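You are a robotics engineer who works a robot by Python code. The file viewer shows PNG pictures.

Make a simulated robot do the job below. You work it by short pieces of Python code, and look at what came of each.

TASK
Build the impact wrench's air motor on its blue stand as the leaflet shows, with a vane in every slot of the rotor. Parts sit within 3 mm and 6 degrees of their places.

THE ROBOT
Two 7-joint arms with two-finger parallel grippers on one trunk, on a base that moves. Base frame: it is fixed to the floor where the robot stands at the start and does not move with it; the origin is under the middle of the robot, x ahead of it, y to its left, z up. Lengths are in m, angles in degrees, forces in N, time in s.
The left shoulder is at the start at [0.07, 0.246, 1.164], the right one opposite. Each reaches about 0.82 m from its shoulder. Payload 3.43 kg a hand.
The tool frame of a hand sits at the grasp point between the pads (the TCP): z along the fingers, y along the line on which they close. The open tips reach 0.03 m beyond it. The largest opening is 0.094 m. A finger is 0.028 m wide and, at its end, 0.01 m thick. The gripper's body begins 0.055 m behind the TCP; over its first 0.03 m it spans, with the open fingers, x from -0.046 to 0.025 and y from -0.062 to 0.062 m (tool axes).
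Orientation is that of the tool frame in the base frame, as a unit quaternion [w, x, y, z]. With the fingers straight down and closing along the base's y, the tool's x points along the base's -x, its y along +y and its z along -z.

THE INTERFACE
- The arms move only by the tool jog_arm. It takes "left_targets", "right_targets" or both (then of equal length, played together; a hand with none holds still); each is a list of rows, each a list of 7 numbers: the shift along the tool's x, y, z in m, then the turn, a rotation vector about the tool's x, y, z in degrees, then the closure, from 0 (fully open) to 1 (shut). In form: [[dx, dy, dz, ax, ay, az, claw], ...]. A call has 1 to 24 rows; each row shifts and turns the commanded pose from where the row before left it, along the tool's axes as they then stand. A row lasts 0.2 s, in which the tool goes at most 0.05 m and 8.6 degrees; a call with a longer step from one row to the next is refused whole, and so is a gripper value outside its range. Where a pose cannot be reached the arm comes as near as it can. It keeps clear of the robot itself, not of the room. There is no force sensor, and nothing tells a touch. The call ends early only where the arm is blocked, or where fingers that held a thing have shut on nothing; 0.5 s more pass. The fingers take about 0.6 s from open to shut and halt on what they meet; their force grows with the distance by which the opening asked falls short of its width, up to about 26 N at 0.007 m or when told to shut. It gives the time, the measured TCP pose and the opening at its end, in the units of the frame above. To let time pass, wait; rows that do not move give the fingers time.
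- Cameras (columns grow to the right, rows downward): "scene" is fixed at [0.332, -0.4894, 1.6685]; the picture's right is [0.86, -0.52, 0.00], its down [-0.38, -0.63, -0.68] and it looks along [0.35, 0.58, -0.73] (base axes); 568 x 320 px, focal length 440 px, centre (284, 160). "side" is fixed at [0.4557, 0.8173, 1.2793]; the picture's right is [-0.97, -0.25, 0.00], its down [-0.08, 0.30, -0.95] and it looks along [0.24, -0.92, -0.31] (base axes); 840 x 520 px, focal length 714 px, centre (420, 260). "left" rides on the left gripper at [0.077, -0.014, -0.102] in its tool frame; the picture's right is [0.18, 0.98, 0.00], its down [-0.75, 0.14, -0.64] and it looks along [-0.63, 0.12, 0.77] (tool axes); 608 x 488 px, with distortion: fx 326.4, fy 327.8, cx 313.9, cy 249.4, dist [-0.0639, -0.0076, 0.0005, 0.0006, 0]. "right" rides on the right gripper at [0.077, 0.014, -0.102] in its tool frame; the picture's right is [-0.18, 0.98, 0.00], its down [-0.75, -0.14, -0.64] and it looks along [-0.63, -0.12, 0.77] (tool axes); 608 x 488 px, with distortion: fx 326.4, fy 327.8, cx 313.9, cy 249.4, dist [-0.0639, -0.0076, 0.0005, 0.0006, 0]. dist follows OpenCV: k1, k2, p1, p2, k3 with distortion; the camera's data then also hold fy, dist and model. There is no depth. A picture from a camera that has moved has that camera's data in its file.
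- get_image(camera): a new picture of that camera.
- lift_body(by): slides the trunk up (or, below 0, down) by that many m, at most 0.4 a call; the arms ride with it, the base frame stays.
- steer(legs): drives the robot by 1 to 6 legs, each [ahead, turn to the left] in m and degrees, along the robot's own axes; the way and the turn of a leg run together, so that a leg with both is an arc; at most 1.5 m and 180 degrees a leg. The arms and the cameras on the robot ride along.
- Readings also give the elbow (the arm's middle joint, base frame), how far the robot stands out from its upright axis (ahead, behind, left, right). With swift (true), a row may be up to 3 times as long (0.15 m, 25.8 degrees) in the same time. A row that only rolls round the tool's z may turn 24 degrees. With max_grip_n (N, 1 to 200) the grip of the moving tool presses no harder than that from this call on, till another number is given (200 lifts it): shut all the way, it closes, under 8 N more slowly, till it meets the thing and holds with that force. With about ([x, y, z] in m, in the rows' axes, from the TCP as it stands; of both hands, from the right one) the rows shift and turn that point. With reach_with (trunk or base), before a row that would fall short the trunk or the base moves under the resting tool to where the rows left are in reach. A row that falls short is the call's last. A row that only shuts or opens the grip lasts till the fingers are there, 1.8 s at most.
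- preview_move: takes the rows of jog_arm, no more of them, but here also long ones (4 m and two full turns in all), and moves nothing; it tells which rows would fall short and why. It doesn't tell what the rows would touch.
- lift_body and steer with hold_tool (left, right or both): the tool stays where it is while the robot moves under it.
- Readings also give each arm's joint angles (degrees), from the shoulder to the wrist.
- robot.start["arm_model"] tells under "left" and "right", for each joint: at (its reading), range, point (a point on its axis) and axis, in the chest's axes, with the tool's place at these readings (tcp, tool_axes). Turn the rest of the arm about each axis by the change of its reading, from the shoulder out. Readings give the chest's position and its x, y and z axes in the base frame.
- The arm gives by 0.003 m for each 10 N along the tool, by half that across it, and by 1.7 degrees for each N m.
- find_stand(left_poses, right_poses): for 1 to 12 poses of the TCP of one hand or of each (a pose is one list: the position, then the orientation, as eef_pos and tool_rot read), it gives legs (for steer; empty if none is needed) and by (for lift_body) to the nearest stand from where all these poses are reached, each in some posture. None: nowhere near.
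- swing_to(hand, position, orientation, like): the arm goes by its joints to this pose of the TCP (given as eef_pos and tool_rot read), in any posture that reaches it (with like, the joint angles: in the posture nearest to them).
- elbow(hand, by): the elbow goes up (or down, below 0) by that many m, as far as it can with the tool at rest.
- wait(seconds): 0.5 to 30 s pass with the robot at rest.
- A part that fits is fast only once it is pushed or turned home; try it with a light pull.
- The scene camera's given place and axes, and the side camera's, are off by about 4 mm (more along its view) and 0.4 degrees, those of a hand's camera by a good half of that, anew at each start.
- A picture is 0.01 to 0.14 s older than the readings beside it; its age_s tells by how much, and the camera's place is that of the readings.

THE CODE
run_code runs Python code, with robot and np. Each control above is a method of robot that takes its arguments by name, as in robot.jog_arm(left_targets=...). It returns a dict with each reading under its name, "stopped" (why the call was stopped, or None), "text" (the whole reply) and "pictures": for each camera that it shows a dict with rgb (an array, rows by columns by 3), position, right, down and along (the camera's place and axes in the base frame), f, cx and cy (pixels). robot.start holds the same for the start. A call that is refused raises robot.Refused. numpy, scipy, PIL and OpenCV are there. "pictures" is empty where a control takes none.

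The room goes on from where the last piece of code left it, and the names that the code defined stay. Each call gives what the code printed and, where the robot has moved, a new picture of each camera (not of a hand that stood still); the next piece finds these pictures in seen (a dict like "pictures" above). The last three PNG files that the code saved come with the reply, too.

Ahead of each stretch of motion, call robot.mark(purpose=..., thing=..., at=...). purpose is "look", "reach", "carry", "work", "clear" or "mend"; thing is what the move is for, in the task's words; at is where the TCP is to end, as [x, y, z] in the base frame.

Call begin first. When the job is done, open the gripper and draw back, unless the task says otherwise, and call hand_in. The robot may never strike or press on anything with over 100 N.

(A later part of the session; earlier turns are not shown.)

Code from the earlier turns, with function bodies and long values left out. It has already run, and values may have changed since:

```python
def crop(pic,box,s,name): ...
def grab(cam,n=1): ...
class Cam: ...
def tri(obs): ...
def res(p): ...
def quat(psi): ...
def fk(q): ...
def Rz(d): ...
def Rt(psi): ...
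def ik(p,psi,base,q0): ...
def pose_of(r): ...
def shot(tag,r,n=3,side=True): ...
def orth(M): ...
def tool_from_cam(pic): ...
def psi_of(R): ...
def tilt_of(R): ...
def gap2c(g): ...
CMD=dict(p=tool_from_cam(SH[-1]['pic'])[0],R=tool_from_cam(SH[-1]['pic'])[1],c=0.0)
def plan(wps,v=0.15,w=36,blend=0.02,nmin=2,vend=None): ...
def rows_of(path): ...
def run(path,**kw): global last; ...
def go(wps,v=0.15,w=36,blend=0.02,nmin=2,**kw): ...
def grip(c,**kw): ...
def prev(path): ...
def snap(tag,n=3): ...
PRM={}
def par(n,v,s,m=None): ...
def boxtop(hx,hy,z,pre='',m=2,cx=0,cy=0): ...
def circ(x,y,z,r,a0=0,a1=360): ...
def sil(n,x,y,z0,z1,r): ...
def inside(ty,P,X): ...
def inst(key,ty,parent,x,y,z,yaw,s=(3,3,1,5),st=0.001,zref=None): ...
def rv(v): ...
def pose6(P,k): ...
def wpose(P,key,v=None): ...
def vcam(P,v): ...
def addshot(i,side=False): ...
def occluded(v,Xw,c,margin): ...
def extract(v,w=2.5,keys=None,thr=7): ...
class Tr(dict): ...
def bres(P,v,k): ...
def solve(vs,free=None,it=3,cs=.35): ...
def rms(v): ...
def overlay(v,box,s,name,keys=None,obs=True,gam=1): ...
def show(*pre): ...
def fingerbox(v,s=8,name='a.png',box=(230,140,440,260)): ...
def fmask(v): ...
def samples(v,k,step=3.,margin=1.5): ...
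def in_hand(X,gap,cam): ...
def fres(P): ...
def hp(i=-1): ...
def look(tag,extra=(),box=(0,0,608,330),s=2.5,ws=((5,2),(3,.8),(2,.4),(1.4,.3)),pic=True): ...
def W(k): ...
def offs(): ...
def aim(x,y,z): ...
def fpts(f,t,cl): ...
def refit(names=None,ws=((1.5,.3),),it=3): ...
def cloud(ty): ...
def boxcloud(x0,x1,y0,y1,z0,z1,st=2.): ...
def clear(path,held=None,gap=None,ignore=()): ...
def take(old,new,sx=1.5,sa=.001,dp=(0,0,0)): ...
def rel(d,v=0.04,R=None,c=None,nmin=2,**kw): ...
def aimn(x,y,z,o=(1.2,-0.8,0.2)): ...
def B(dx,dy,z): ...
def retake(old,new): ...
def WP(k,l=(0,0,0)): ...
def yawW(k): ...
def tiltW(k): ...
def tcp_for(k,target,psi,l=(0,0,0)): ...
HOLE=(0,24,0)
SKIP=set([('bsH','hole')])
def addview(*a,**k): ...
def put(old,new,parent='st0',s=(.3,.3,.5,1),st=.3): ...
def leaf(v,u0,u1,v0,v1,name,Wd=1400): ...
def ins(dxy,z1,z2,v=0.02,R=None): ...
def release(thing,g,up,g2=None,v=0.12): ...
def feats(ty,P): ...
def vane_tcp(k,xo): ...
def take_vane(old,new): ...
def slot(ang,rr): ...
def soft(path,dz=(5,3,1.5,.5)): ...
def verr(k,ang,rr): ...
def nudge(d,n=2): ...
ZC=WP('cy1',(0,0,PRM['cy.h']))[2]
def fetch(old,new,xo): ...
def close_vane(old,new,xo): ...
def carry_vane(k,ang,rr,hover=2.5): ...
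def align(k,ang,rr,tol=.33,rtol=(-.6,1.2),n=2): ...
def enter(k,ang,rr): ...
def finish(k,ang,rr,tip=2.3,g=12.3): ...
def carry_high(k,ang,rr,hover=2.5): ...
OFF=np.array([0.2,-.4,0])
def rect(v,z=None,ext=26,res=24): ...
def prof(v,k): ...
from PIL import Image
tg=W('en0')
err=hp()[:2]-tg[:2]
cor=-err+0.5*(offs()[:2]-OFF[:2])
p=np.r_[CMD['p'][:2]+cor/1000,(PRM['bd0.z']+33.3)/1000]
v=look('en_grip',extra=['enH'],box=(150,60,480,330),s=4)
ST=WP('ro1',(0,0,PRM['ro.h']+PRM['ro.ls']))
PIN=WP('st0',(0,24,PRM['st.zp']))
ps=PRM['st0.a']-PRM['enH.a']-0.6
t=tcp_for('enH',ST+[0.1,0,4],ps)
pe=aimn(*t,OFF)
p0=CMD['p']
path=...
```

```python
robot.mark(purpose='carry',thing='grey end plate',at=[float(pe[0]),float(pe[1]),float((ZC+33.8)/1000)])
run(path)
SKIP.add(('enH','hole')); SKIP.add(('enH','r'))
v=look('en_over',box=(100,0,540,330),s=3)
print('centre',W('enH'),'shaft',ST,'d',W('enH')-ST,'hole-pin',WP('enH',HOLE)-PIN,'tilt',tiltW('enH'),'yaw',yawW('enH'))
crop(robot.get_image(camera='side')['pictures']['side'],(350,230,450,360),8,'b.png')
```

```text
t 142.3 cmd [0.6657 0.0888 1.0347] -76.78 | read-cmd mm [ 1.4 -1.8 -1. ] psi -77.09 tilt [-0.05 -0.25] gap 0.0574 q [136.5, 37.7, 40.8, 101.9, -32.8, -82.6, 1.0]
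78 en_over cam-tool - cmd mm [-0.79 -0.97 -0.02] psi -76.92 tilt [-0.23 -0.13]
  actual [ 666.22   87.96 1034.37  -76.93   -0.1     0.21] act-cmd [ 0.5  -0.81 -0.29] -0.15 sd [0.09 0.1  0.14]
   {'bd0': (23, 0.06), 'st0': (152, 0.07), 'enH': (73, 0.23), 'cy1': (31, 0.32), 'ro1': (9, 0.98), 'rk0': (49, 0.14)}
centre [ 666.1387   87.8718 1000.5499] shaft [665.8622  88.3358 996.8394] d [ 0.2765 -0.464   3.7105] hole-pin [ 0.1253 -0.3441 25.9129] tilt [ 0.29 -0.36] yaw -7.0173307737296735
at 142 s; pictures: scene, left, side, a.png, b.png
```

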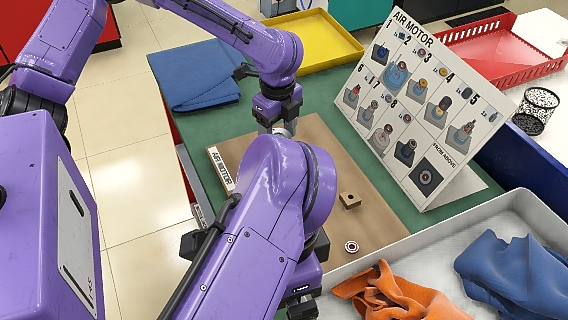

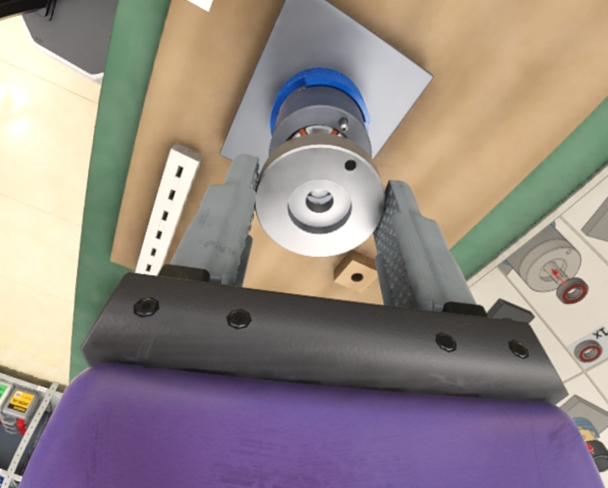

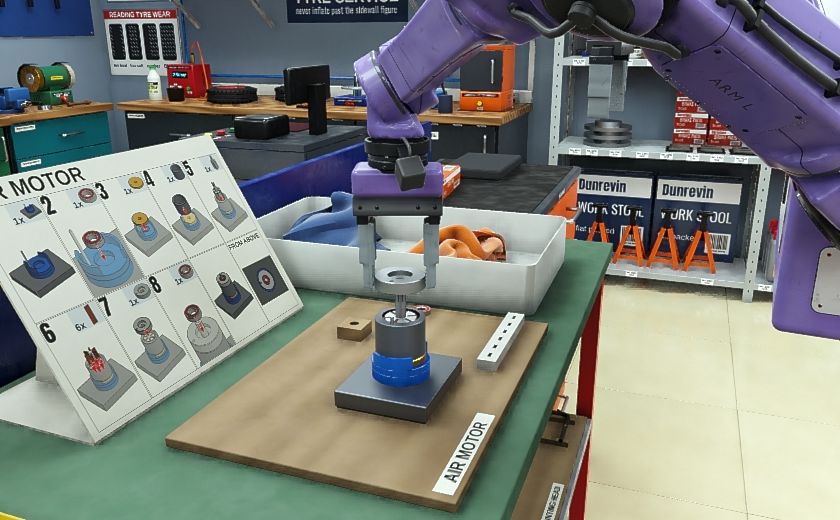

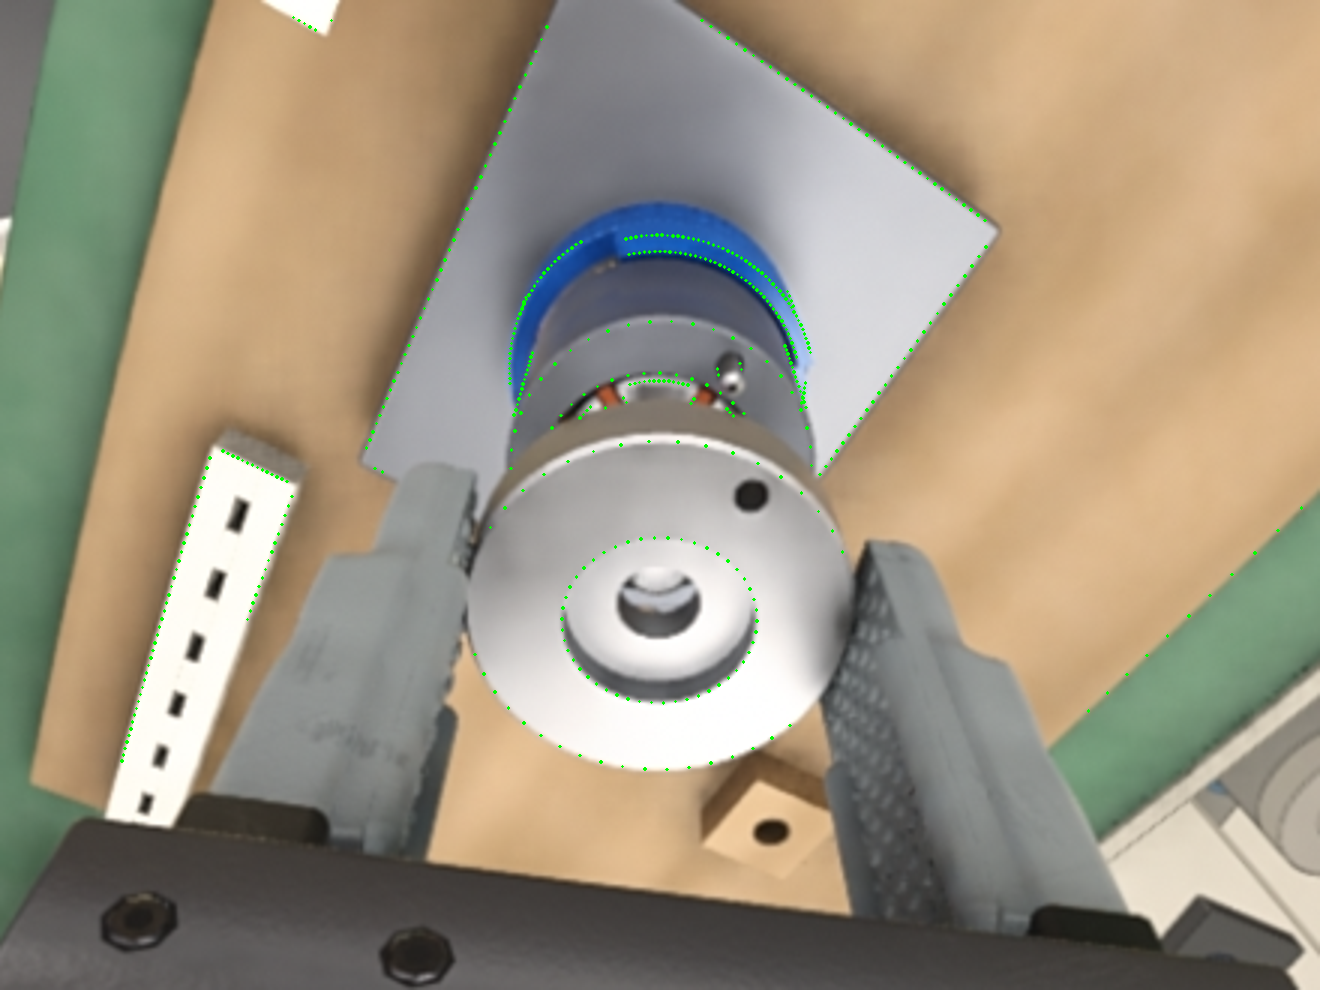

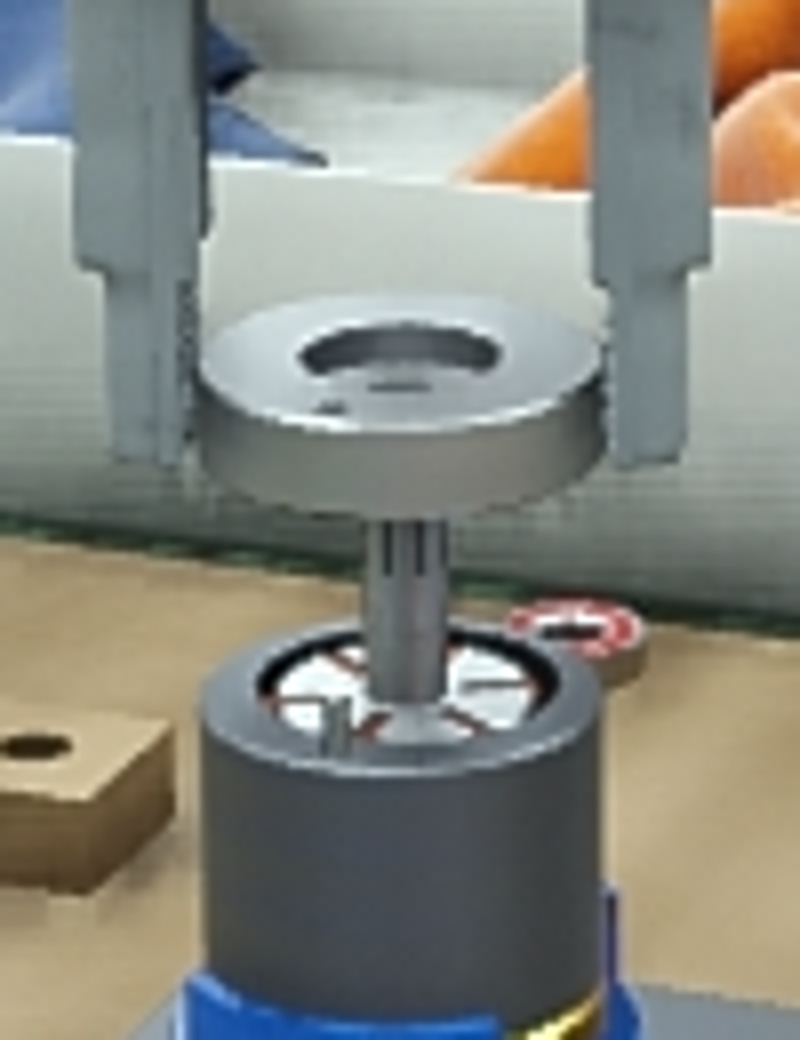

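```python
err=(W('enH')-ST)[:2]; cor=-err+0.5*(offs()[:2]-OFF[:2]); print(cor)
ins(cor,2,9,v=0.02)
v=look('en_on',box=(150,40,490,300),s=4)
print('d',W('enH')-ST,'hole-pin',WP('enH',HOLE)-PIN,'tilt',tiltW('enH'),'yaw',yawW('enH'))
crop(robot.get_image(camera='side')['pictures']['side'],(350,230,450,360),8,'b.png')
```

```text
[-0.1274  0.2604]
t 143.5 cmd [0.6656 0.089  1.0257] -76.78 | read-cmd mm [-0.3  1.4  0.6] psi -77.09 tilt [-0.05 -0.25] gap 0.0574 q [135.7, 37.7, 40.4, 102.3, -34.1, -81.2, 0.7]
79 en_on cam-tool - cmd mm [ 0.71 -0.51  0.26] psi -76.92 tilt [-0.09 -0.29]
  actual [ 666.17   89.17 1025.37  -76.95   -0.23    0.09] act-cmd [ 0.58  0.15 -0.29] -0.16 sd [0.1  0.1  0.13]
   {'bd0': (23, 0.08), 'st0': (155, 0.09), 'enH': (74, 0.24), 'cy1': (26, 0.07), 'rk0': (47, 0.27)}
d [ 0.2987  0.6729 -5.2903] hole-pin [ 0.1526  0.7925 16.8619] tilt [ 0.17 -0.22] yaw -7.030676730361149
at 143 s; pictures: scene, left, side, a.png, b.png
```

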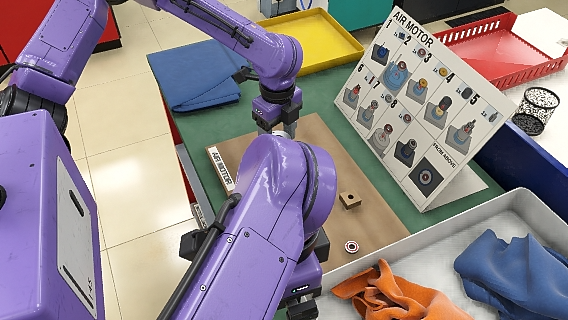

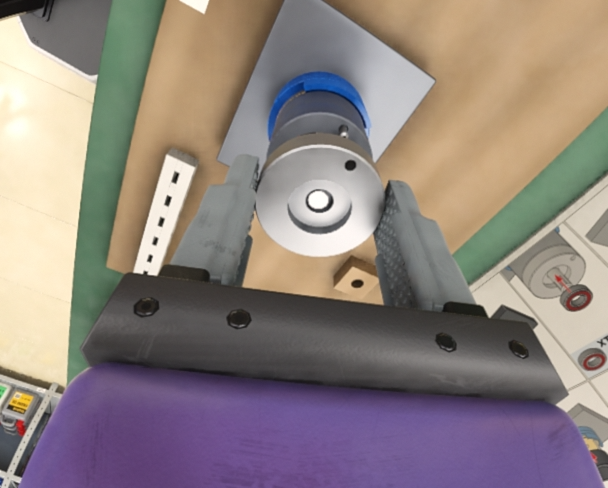

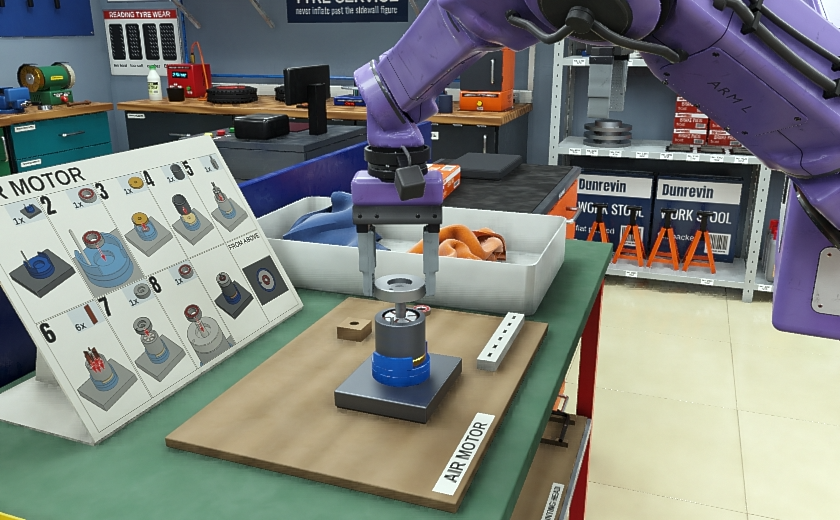

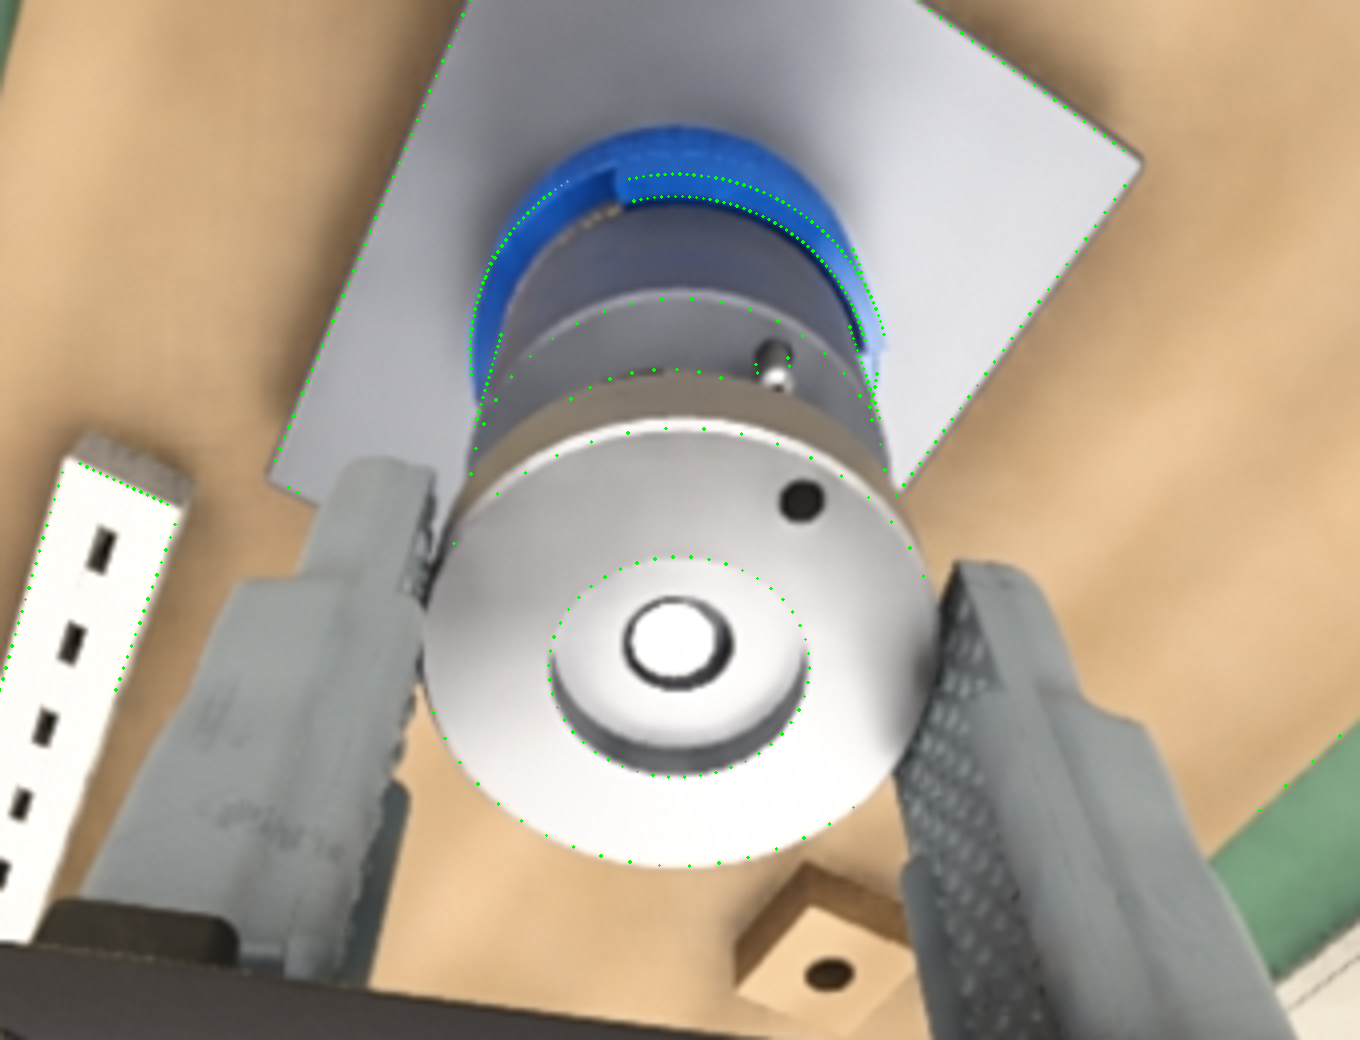

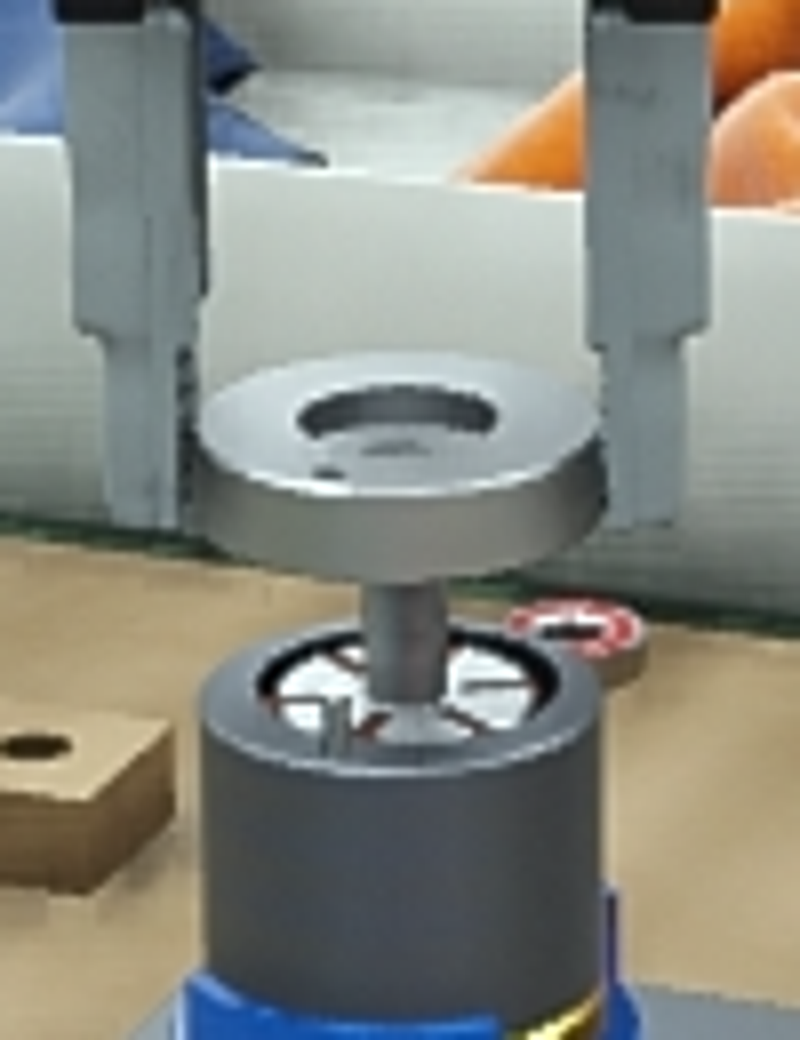

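```python
ins((-0.1,-0.45),4,15.5,v=0.025)
v=look('en_pin',box=(150,40,490,300),s=4)
print('d',W('enH')-ST,'hole-pin',WP('enH',HOLE)-PIN,'tilt',tiltW('enH'),'yaw',yawW('enH'))
crop(robot.get_image(camera='side')['pictures']['side'],(350,230,450,360),8,'b.png')
```

```text
t 144.9 cmd [0.6655 0.0886 1.0102] -76.78 | read-cmd mm [ 1.1  0.  -1. ] psi -77.09 tilt [-0.05 -0.25] gap 0.0574 q [134.3, 37.5, 39.8, 102.7, -36.0, -78.9, 0.3]
80 en_pin cam-tool - cmd mm [ 1.07  0.02 -0.78] psi -76.87 tilt [-0.08 -0.26]
  actual [ 666.3    88.86 1009.95  -76.94   -0.2     0.11] act-cmd [ 0.81  0.28 -0.2 ] -0.16 sd [0.05 0.07 0.12]
   {'bd0': (22, 0.14), 'st0': (162, 0.06), 'enH': (72, 0.18), 'cy1': (34, 0.11), 'ro1': (8, 0.11), 'rk0': (43, 0.19)}
d [  0.4152   0.3794 -20.7039] hole-pin [0.2673 0.4991 1.4622] tilt [ 0.19 -0.26] yaw -7.026229186298594
at 145 s; pictures: scene, left, side, a.png, b.png
```

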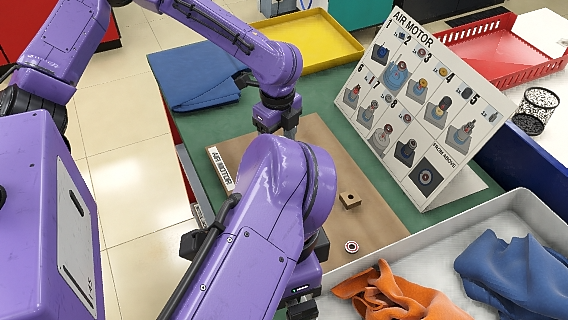

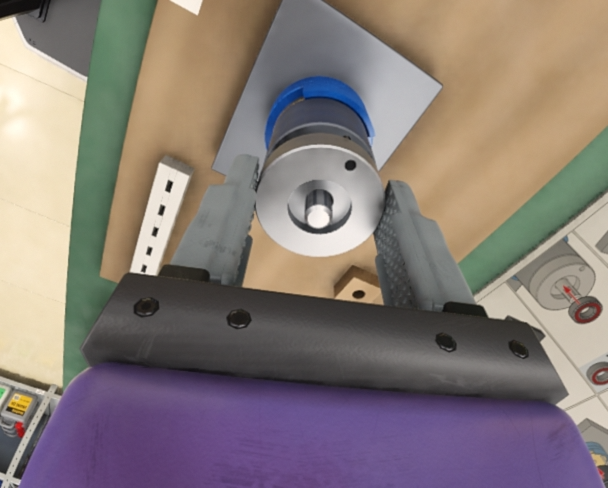

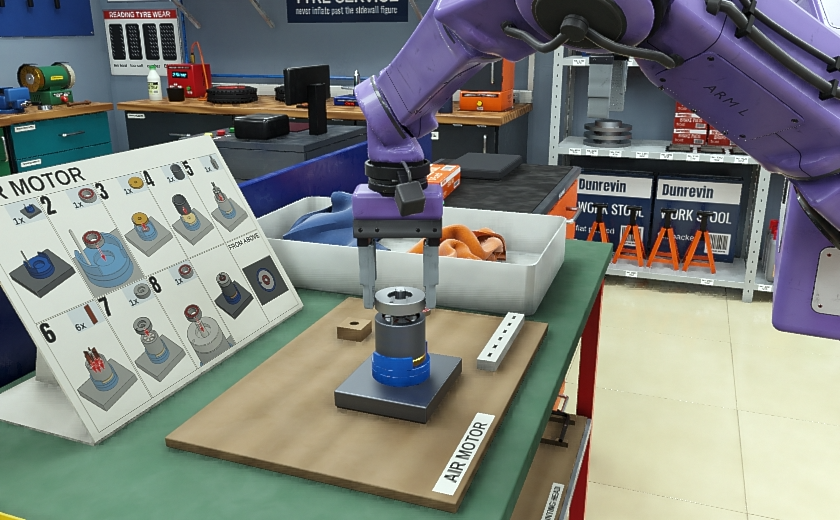

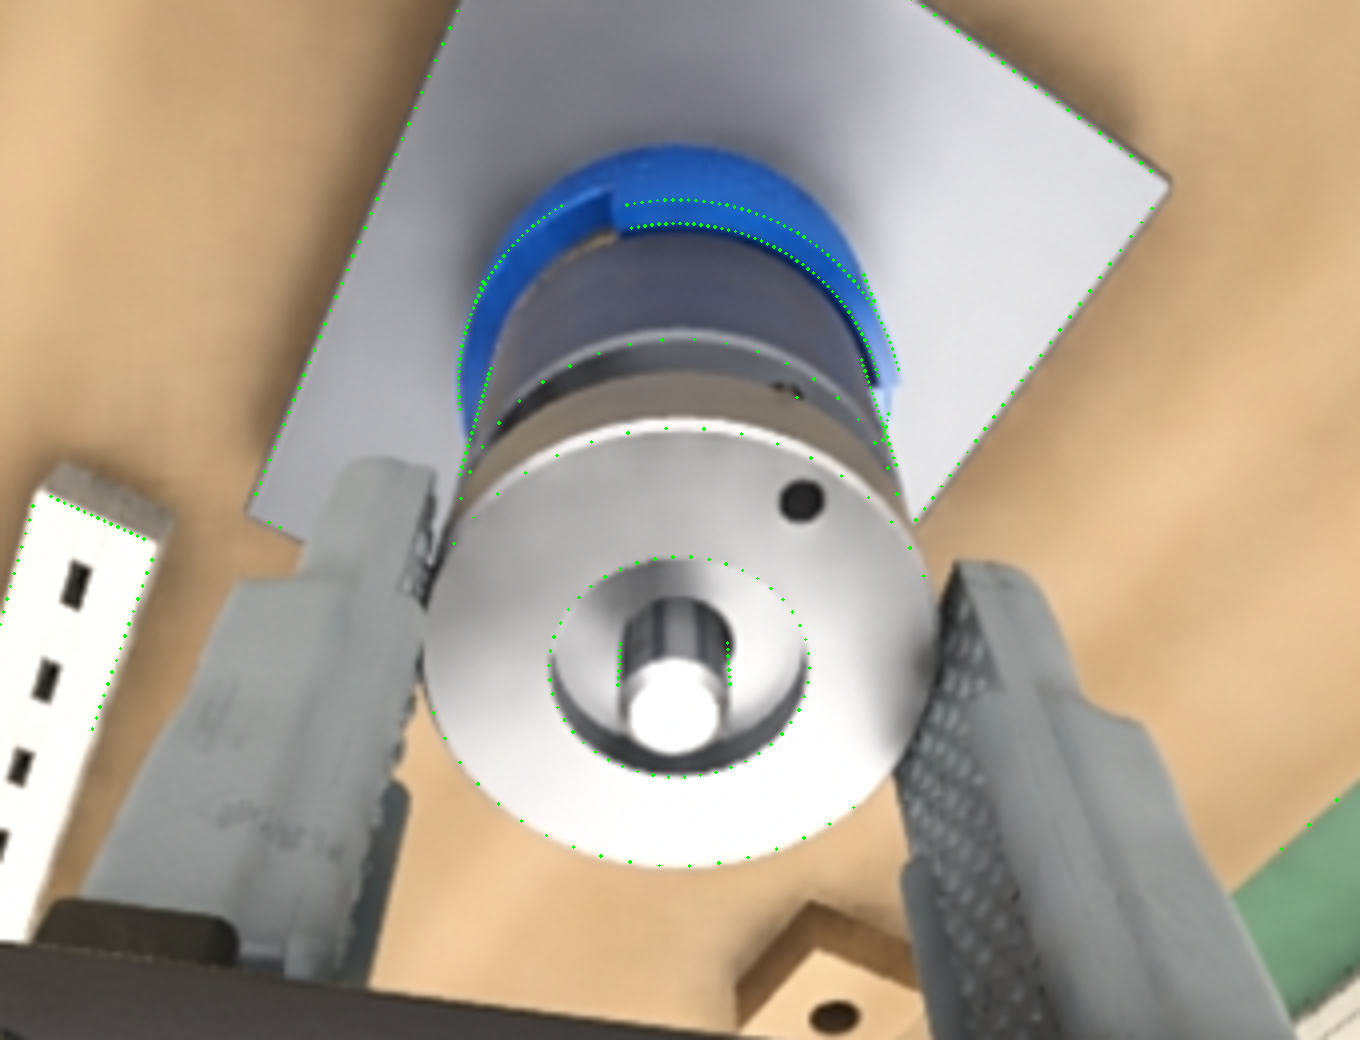

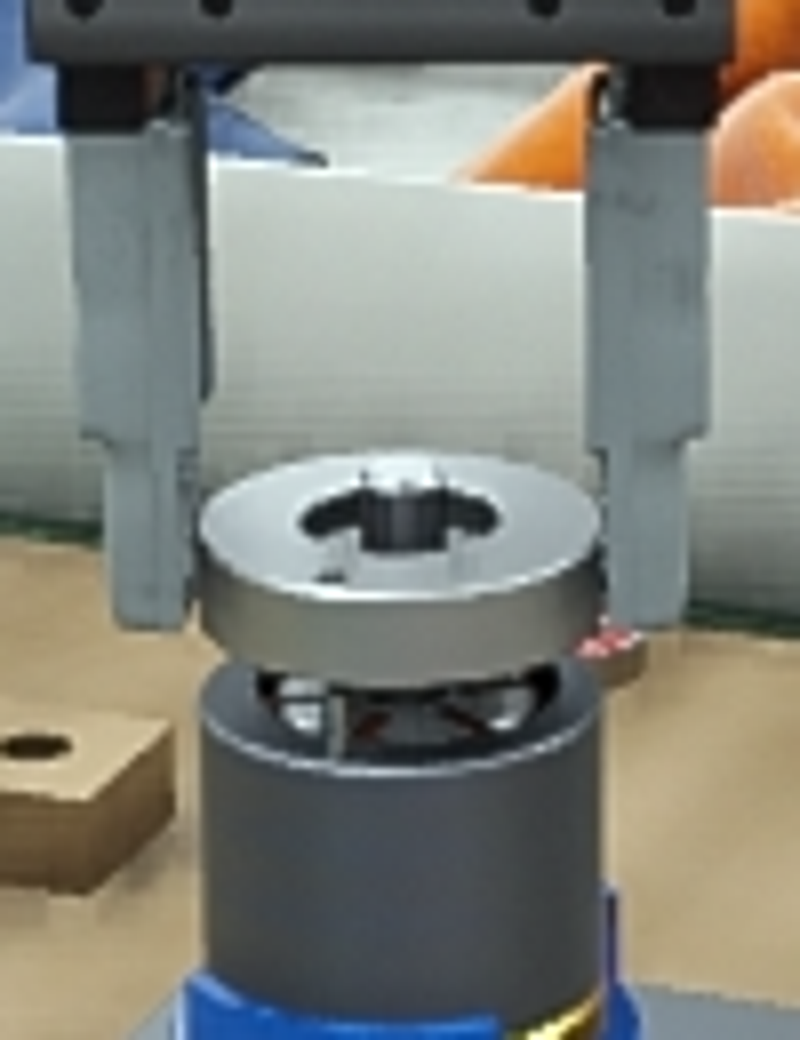

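```python
dz=W('enH')[2]-ZC+0.7; print(dz)
ins((-0.25,-0.4),1.2,dz,v=0.018)
v=look('en_seat',box=(150,40,490,300),s=4)
print('bottom-ZC',W('enH')[2]-ZC,'d',W('enH')-ST,'hole-pin',WP('enH',HOLE)-PIN,'tilt',tiltW('enH'),'yaw',yawW('enH'))
crop(robot.get_image(camera='side')['pictures']['side'],(350,250,450,380),8,'b.png')
```

```text
12.079585961416068
t 146.2 cmd [0.6652 0.0882 0.9981] -76.78 | read-cmd mm [ 0.2  1.4 -0.9] psi -77.09 tilt [-0.05 -0.25] gap 0.0574 q [132.6, 38.0, 40.2, 103.0, -38.0, -77.9, 0.9]
81 en_seat cam-tool - cmd mm [0.89 1.76 0.47] psi -76.9 tilt [-0.13 -0.18]
  actual [665.67  88.78 998.4  -76.93  -0.23   0.09] act-cmd [0.42 0.61 0.32] -0.14 sd [0.06 0.08 0.11]
   {'bd0': (22, 0.08), 'st0': (166, 0.07), 'enH': (59, 0.23), 'cy1': (19, 0.13), 'ro1': (14, 0.3), 'rk0': (38, 0.11)}
bottom-ZC -0.1719385080076563 d [ -0.2105   0.2836 -32.2554] hole-pin [ -0.3643   0.4041 -10.1026] tilt [ 0.17 -0.22] yaw -7.012370386775804
at 146 s; pictures: scene, left, side, a.png, b.png
```

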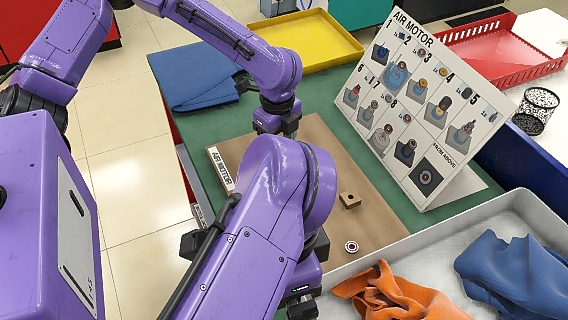

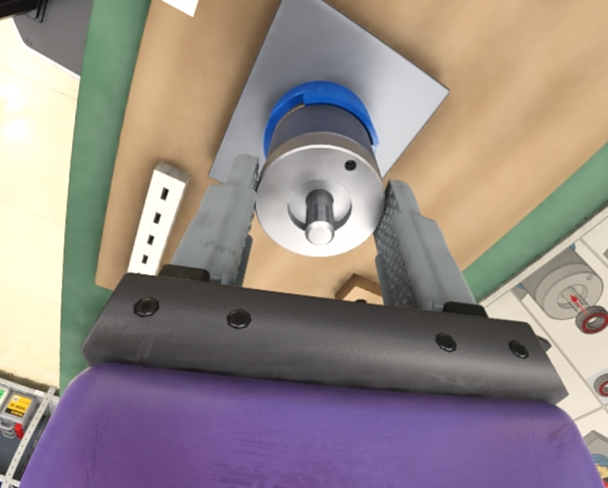

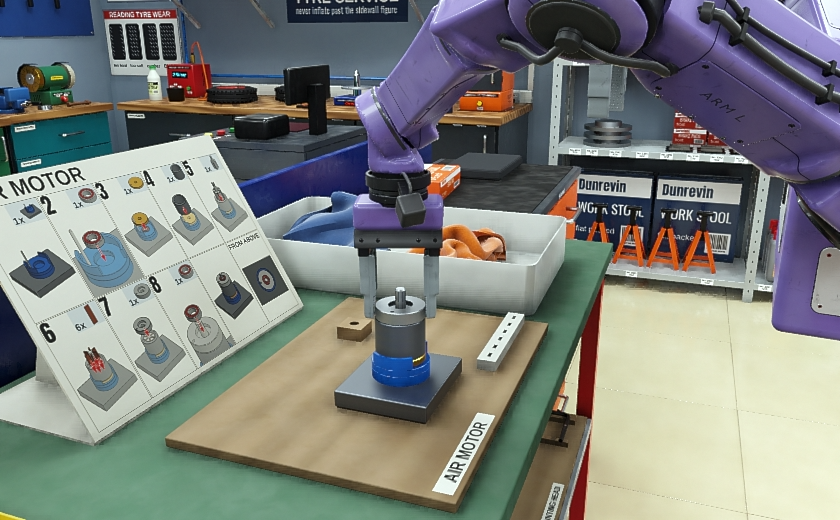

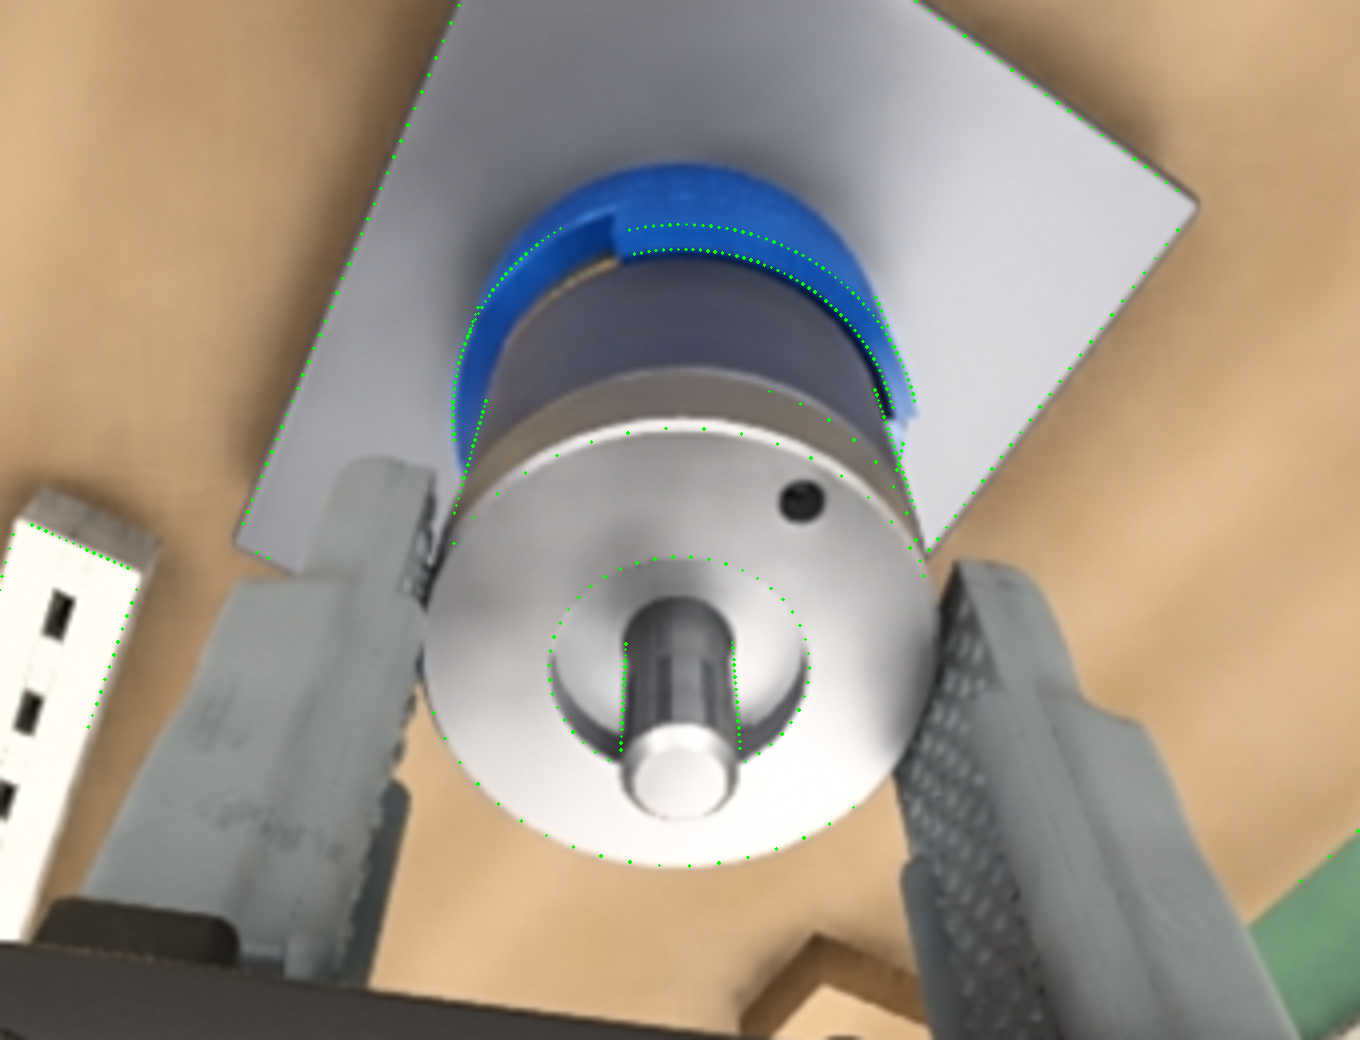

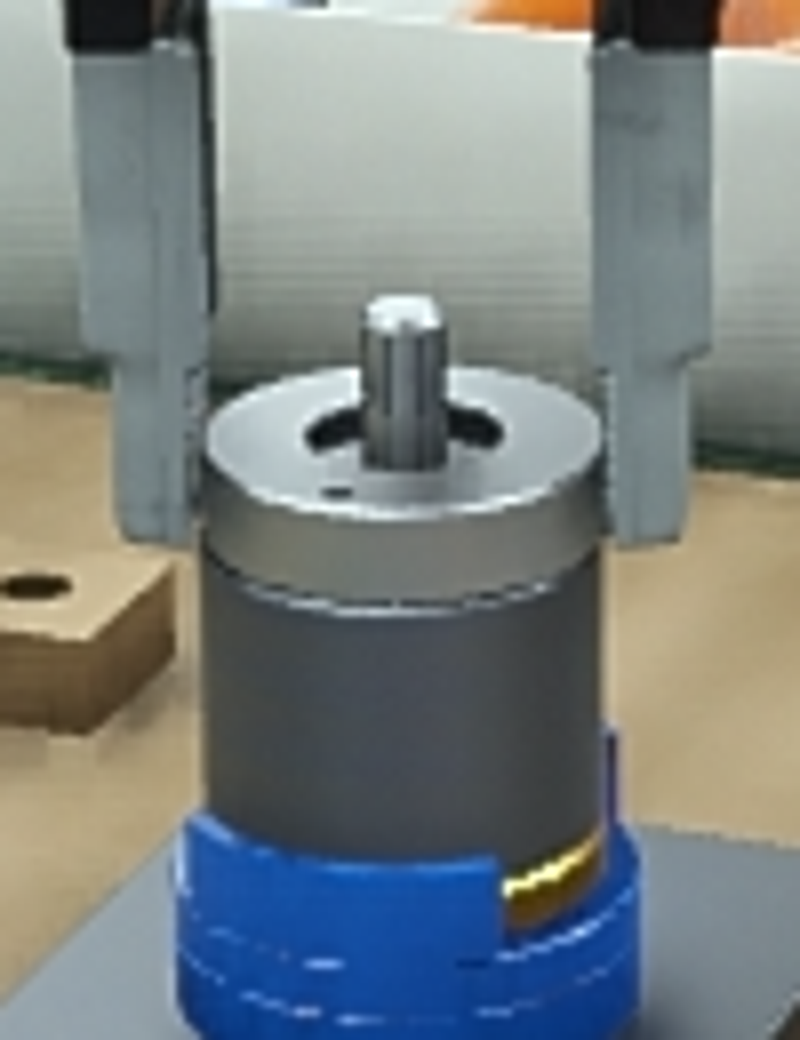

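```python
put('enH','en1'); SKIP.add(('en1','r'))
b=W('b20'); pb=aimn(b[0],b[1],PRM['bd0.z']+33.2+22,OFF); psb=psi_of(CMD['R'])
release('grey end plate',68,42)
v=look('en_done',extra=['en1'],box=(150,0,490,260),s=4)
print('en1 bottom-ZC',W('en1')[2]-ZC, W('en1'),tiltW('en1'),yawW('en1'))
p0=CMD['p']
path=soft(plan([(np.r_[p0[:2]*.72+pb[:2]*.28,p0[2]],None,gap2c(.062)),(pb+[0,0,.035],None,gap2c(.044)),(pb+[0,0,.010],None,gap2c(.042))],v=0.17,blend=0.025),dz=(5.5,3.2,1.3))
clear(path); prev(path)
```

```text
t 147.8 cmd [0.6652 0.0882 1.0401] -76.78 | read-cmd mm [-0.5 -1.4 -0.6] psi -77.09 tilt [ 0.04 -0.32] gap 0.0675 q [137.3, 37.5, 40.7, 102.0, -32.1, -83.0, 1.0]
82 en_done cam-tool - cmd mm [-0.16 -0.97 -0.43] psi -76.94 tilt [-0.08 -0.23]
  actual [ 665.25   87.68 1039.63  -76.95   -0.23    0.  ] act-cmd [ 0.01 -0.49 -0.45] -0.16 sd [0.09 0.12 0.14]
   {'bd0': (21, 0.04), 'st0': (147, 0.07), 'en1': (83, 0.18), 'cy1': (9, 0.2), 'ro1': (10, 0.23), 'rk0': (33, 0.14)}
en1 {'x': ((-0.73), 0.12), 'y': ((0.19), 0.15), 'z': ((94.04), 0.28), 'a': ((-0.86), 0.27), 'rx': ((0.02), 0.25), 'ry': ((0.02), 0.26)}
en1 bottom-ZC -0.24340908065892108 [665.6244  88.4521 964.5125] [ 0.02 -0.02] -7.129429600687275
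clearance 14 - - - - - - - - - - - 23.2f-b20 20.2f-b20 19f-b20
14 every row is in reach
at 148 s; pictures: scene, left, side, a.png
```

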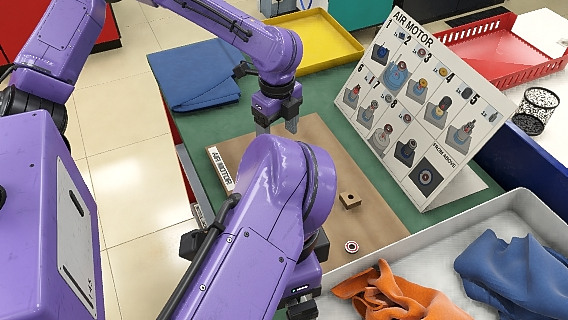

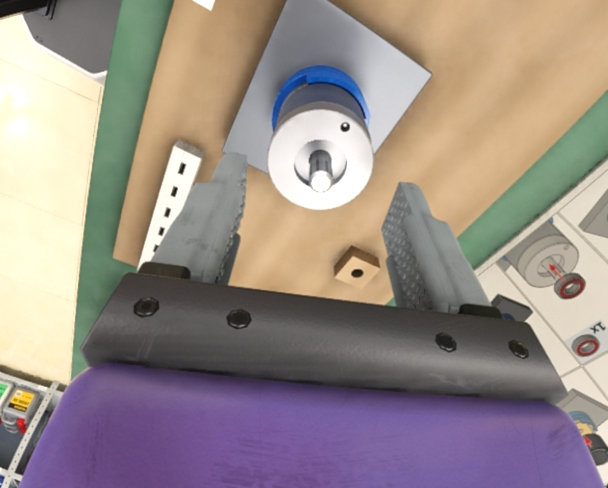

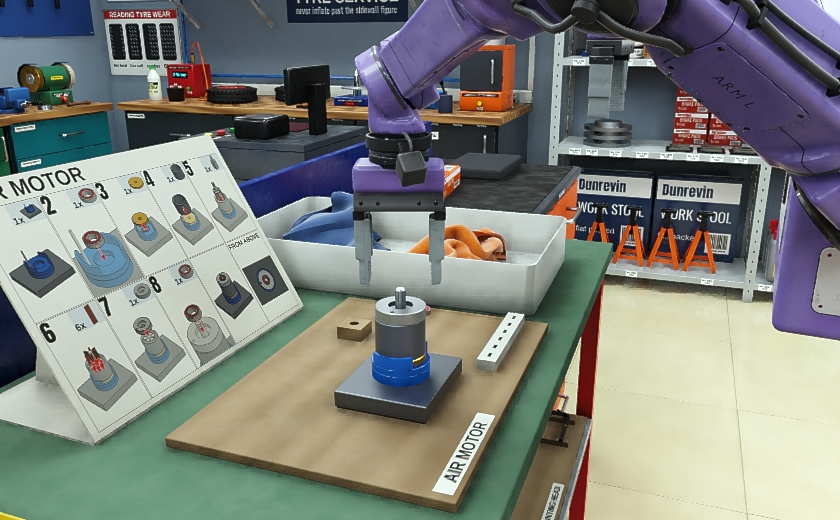

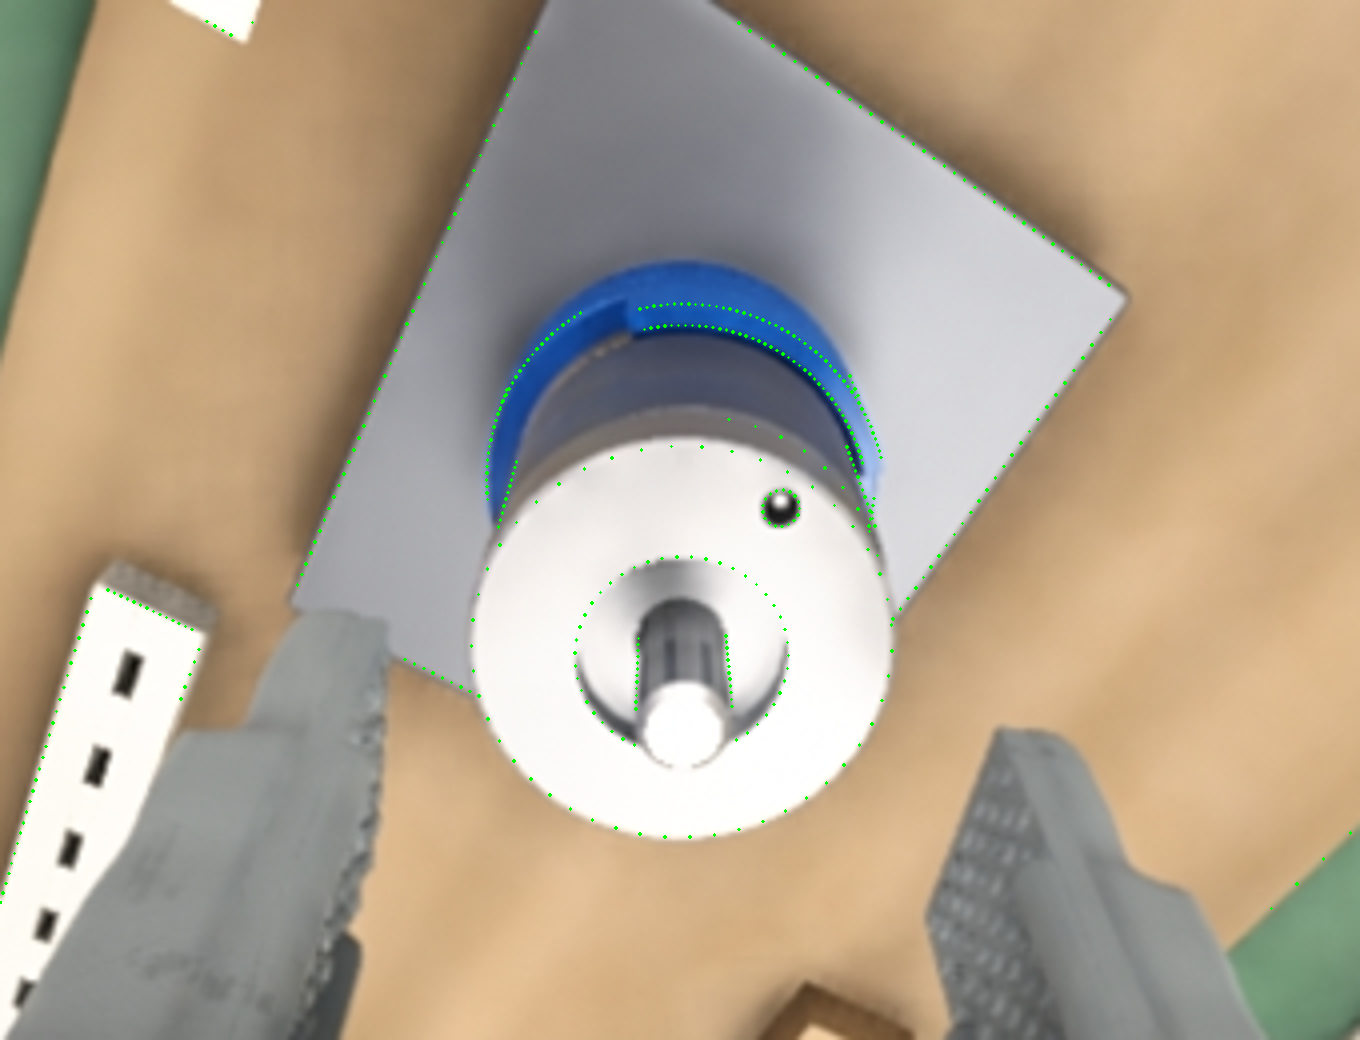

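```python
robot.mark(purpose='reach',thing='second bearing',at=[float(pb[0]),float(pb[1]),float((PRM['bd0.z']+33.2)/1000)])
run(path)
v=look('b2_hover',extra=['b20'],box=(0,0,608,400),s=2.5)
print(W('b20'),hp()[:2]-W('b20')[:2])
crop(robot.get_image(camera='side')['pictures']['side'],(340,160,520,340),6,'b.png')
```

```text
t 150.8 cmd [ 0.7016 -0.1483  0.9257] -76.78 | read-cmd mm [ 0.5  0.1 -0.3] psi -76.93 tilt [ 0.09 -0.07] gap 0.0414 q [106.0, -5.2, 48.7, 54.9, -26.8, -80.1, 3.6]
83 b2_hover cam-tool - cmd mm [ 0.39 -0.38 -0.29] psi -76.88 tilt [-0.04 -0.08]
  actual [ 701.9  -148.09  925.83  -76.91   -0.06   -0.04] act-cmd [0.34 0.22 0.16] -0.13 sd [0.2  0.18 0.12]
   {'bd0': (39, 0.11), 'b20': (93, 0.14), 'rk0': (17, 0.1)}
b20 {'x': ((701.79), 0.17), 'y': ((-148.84), 0.14)}
[ 701.7854 -148.8351  870.4707] [0.1149 0.7443]
at 151 s; pictures: scene, left, side, a.png, b.png
```

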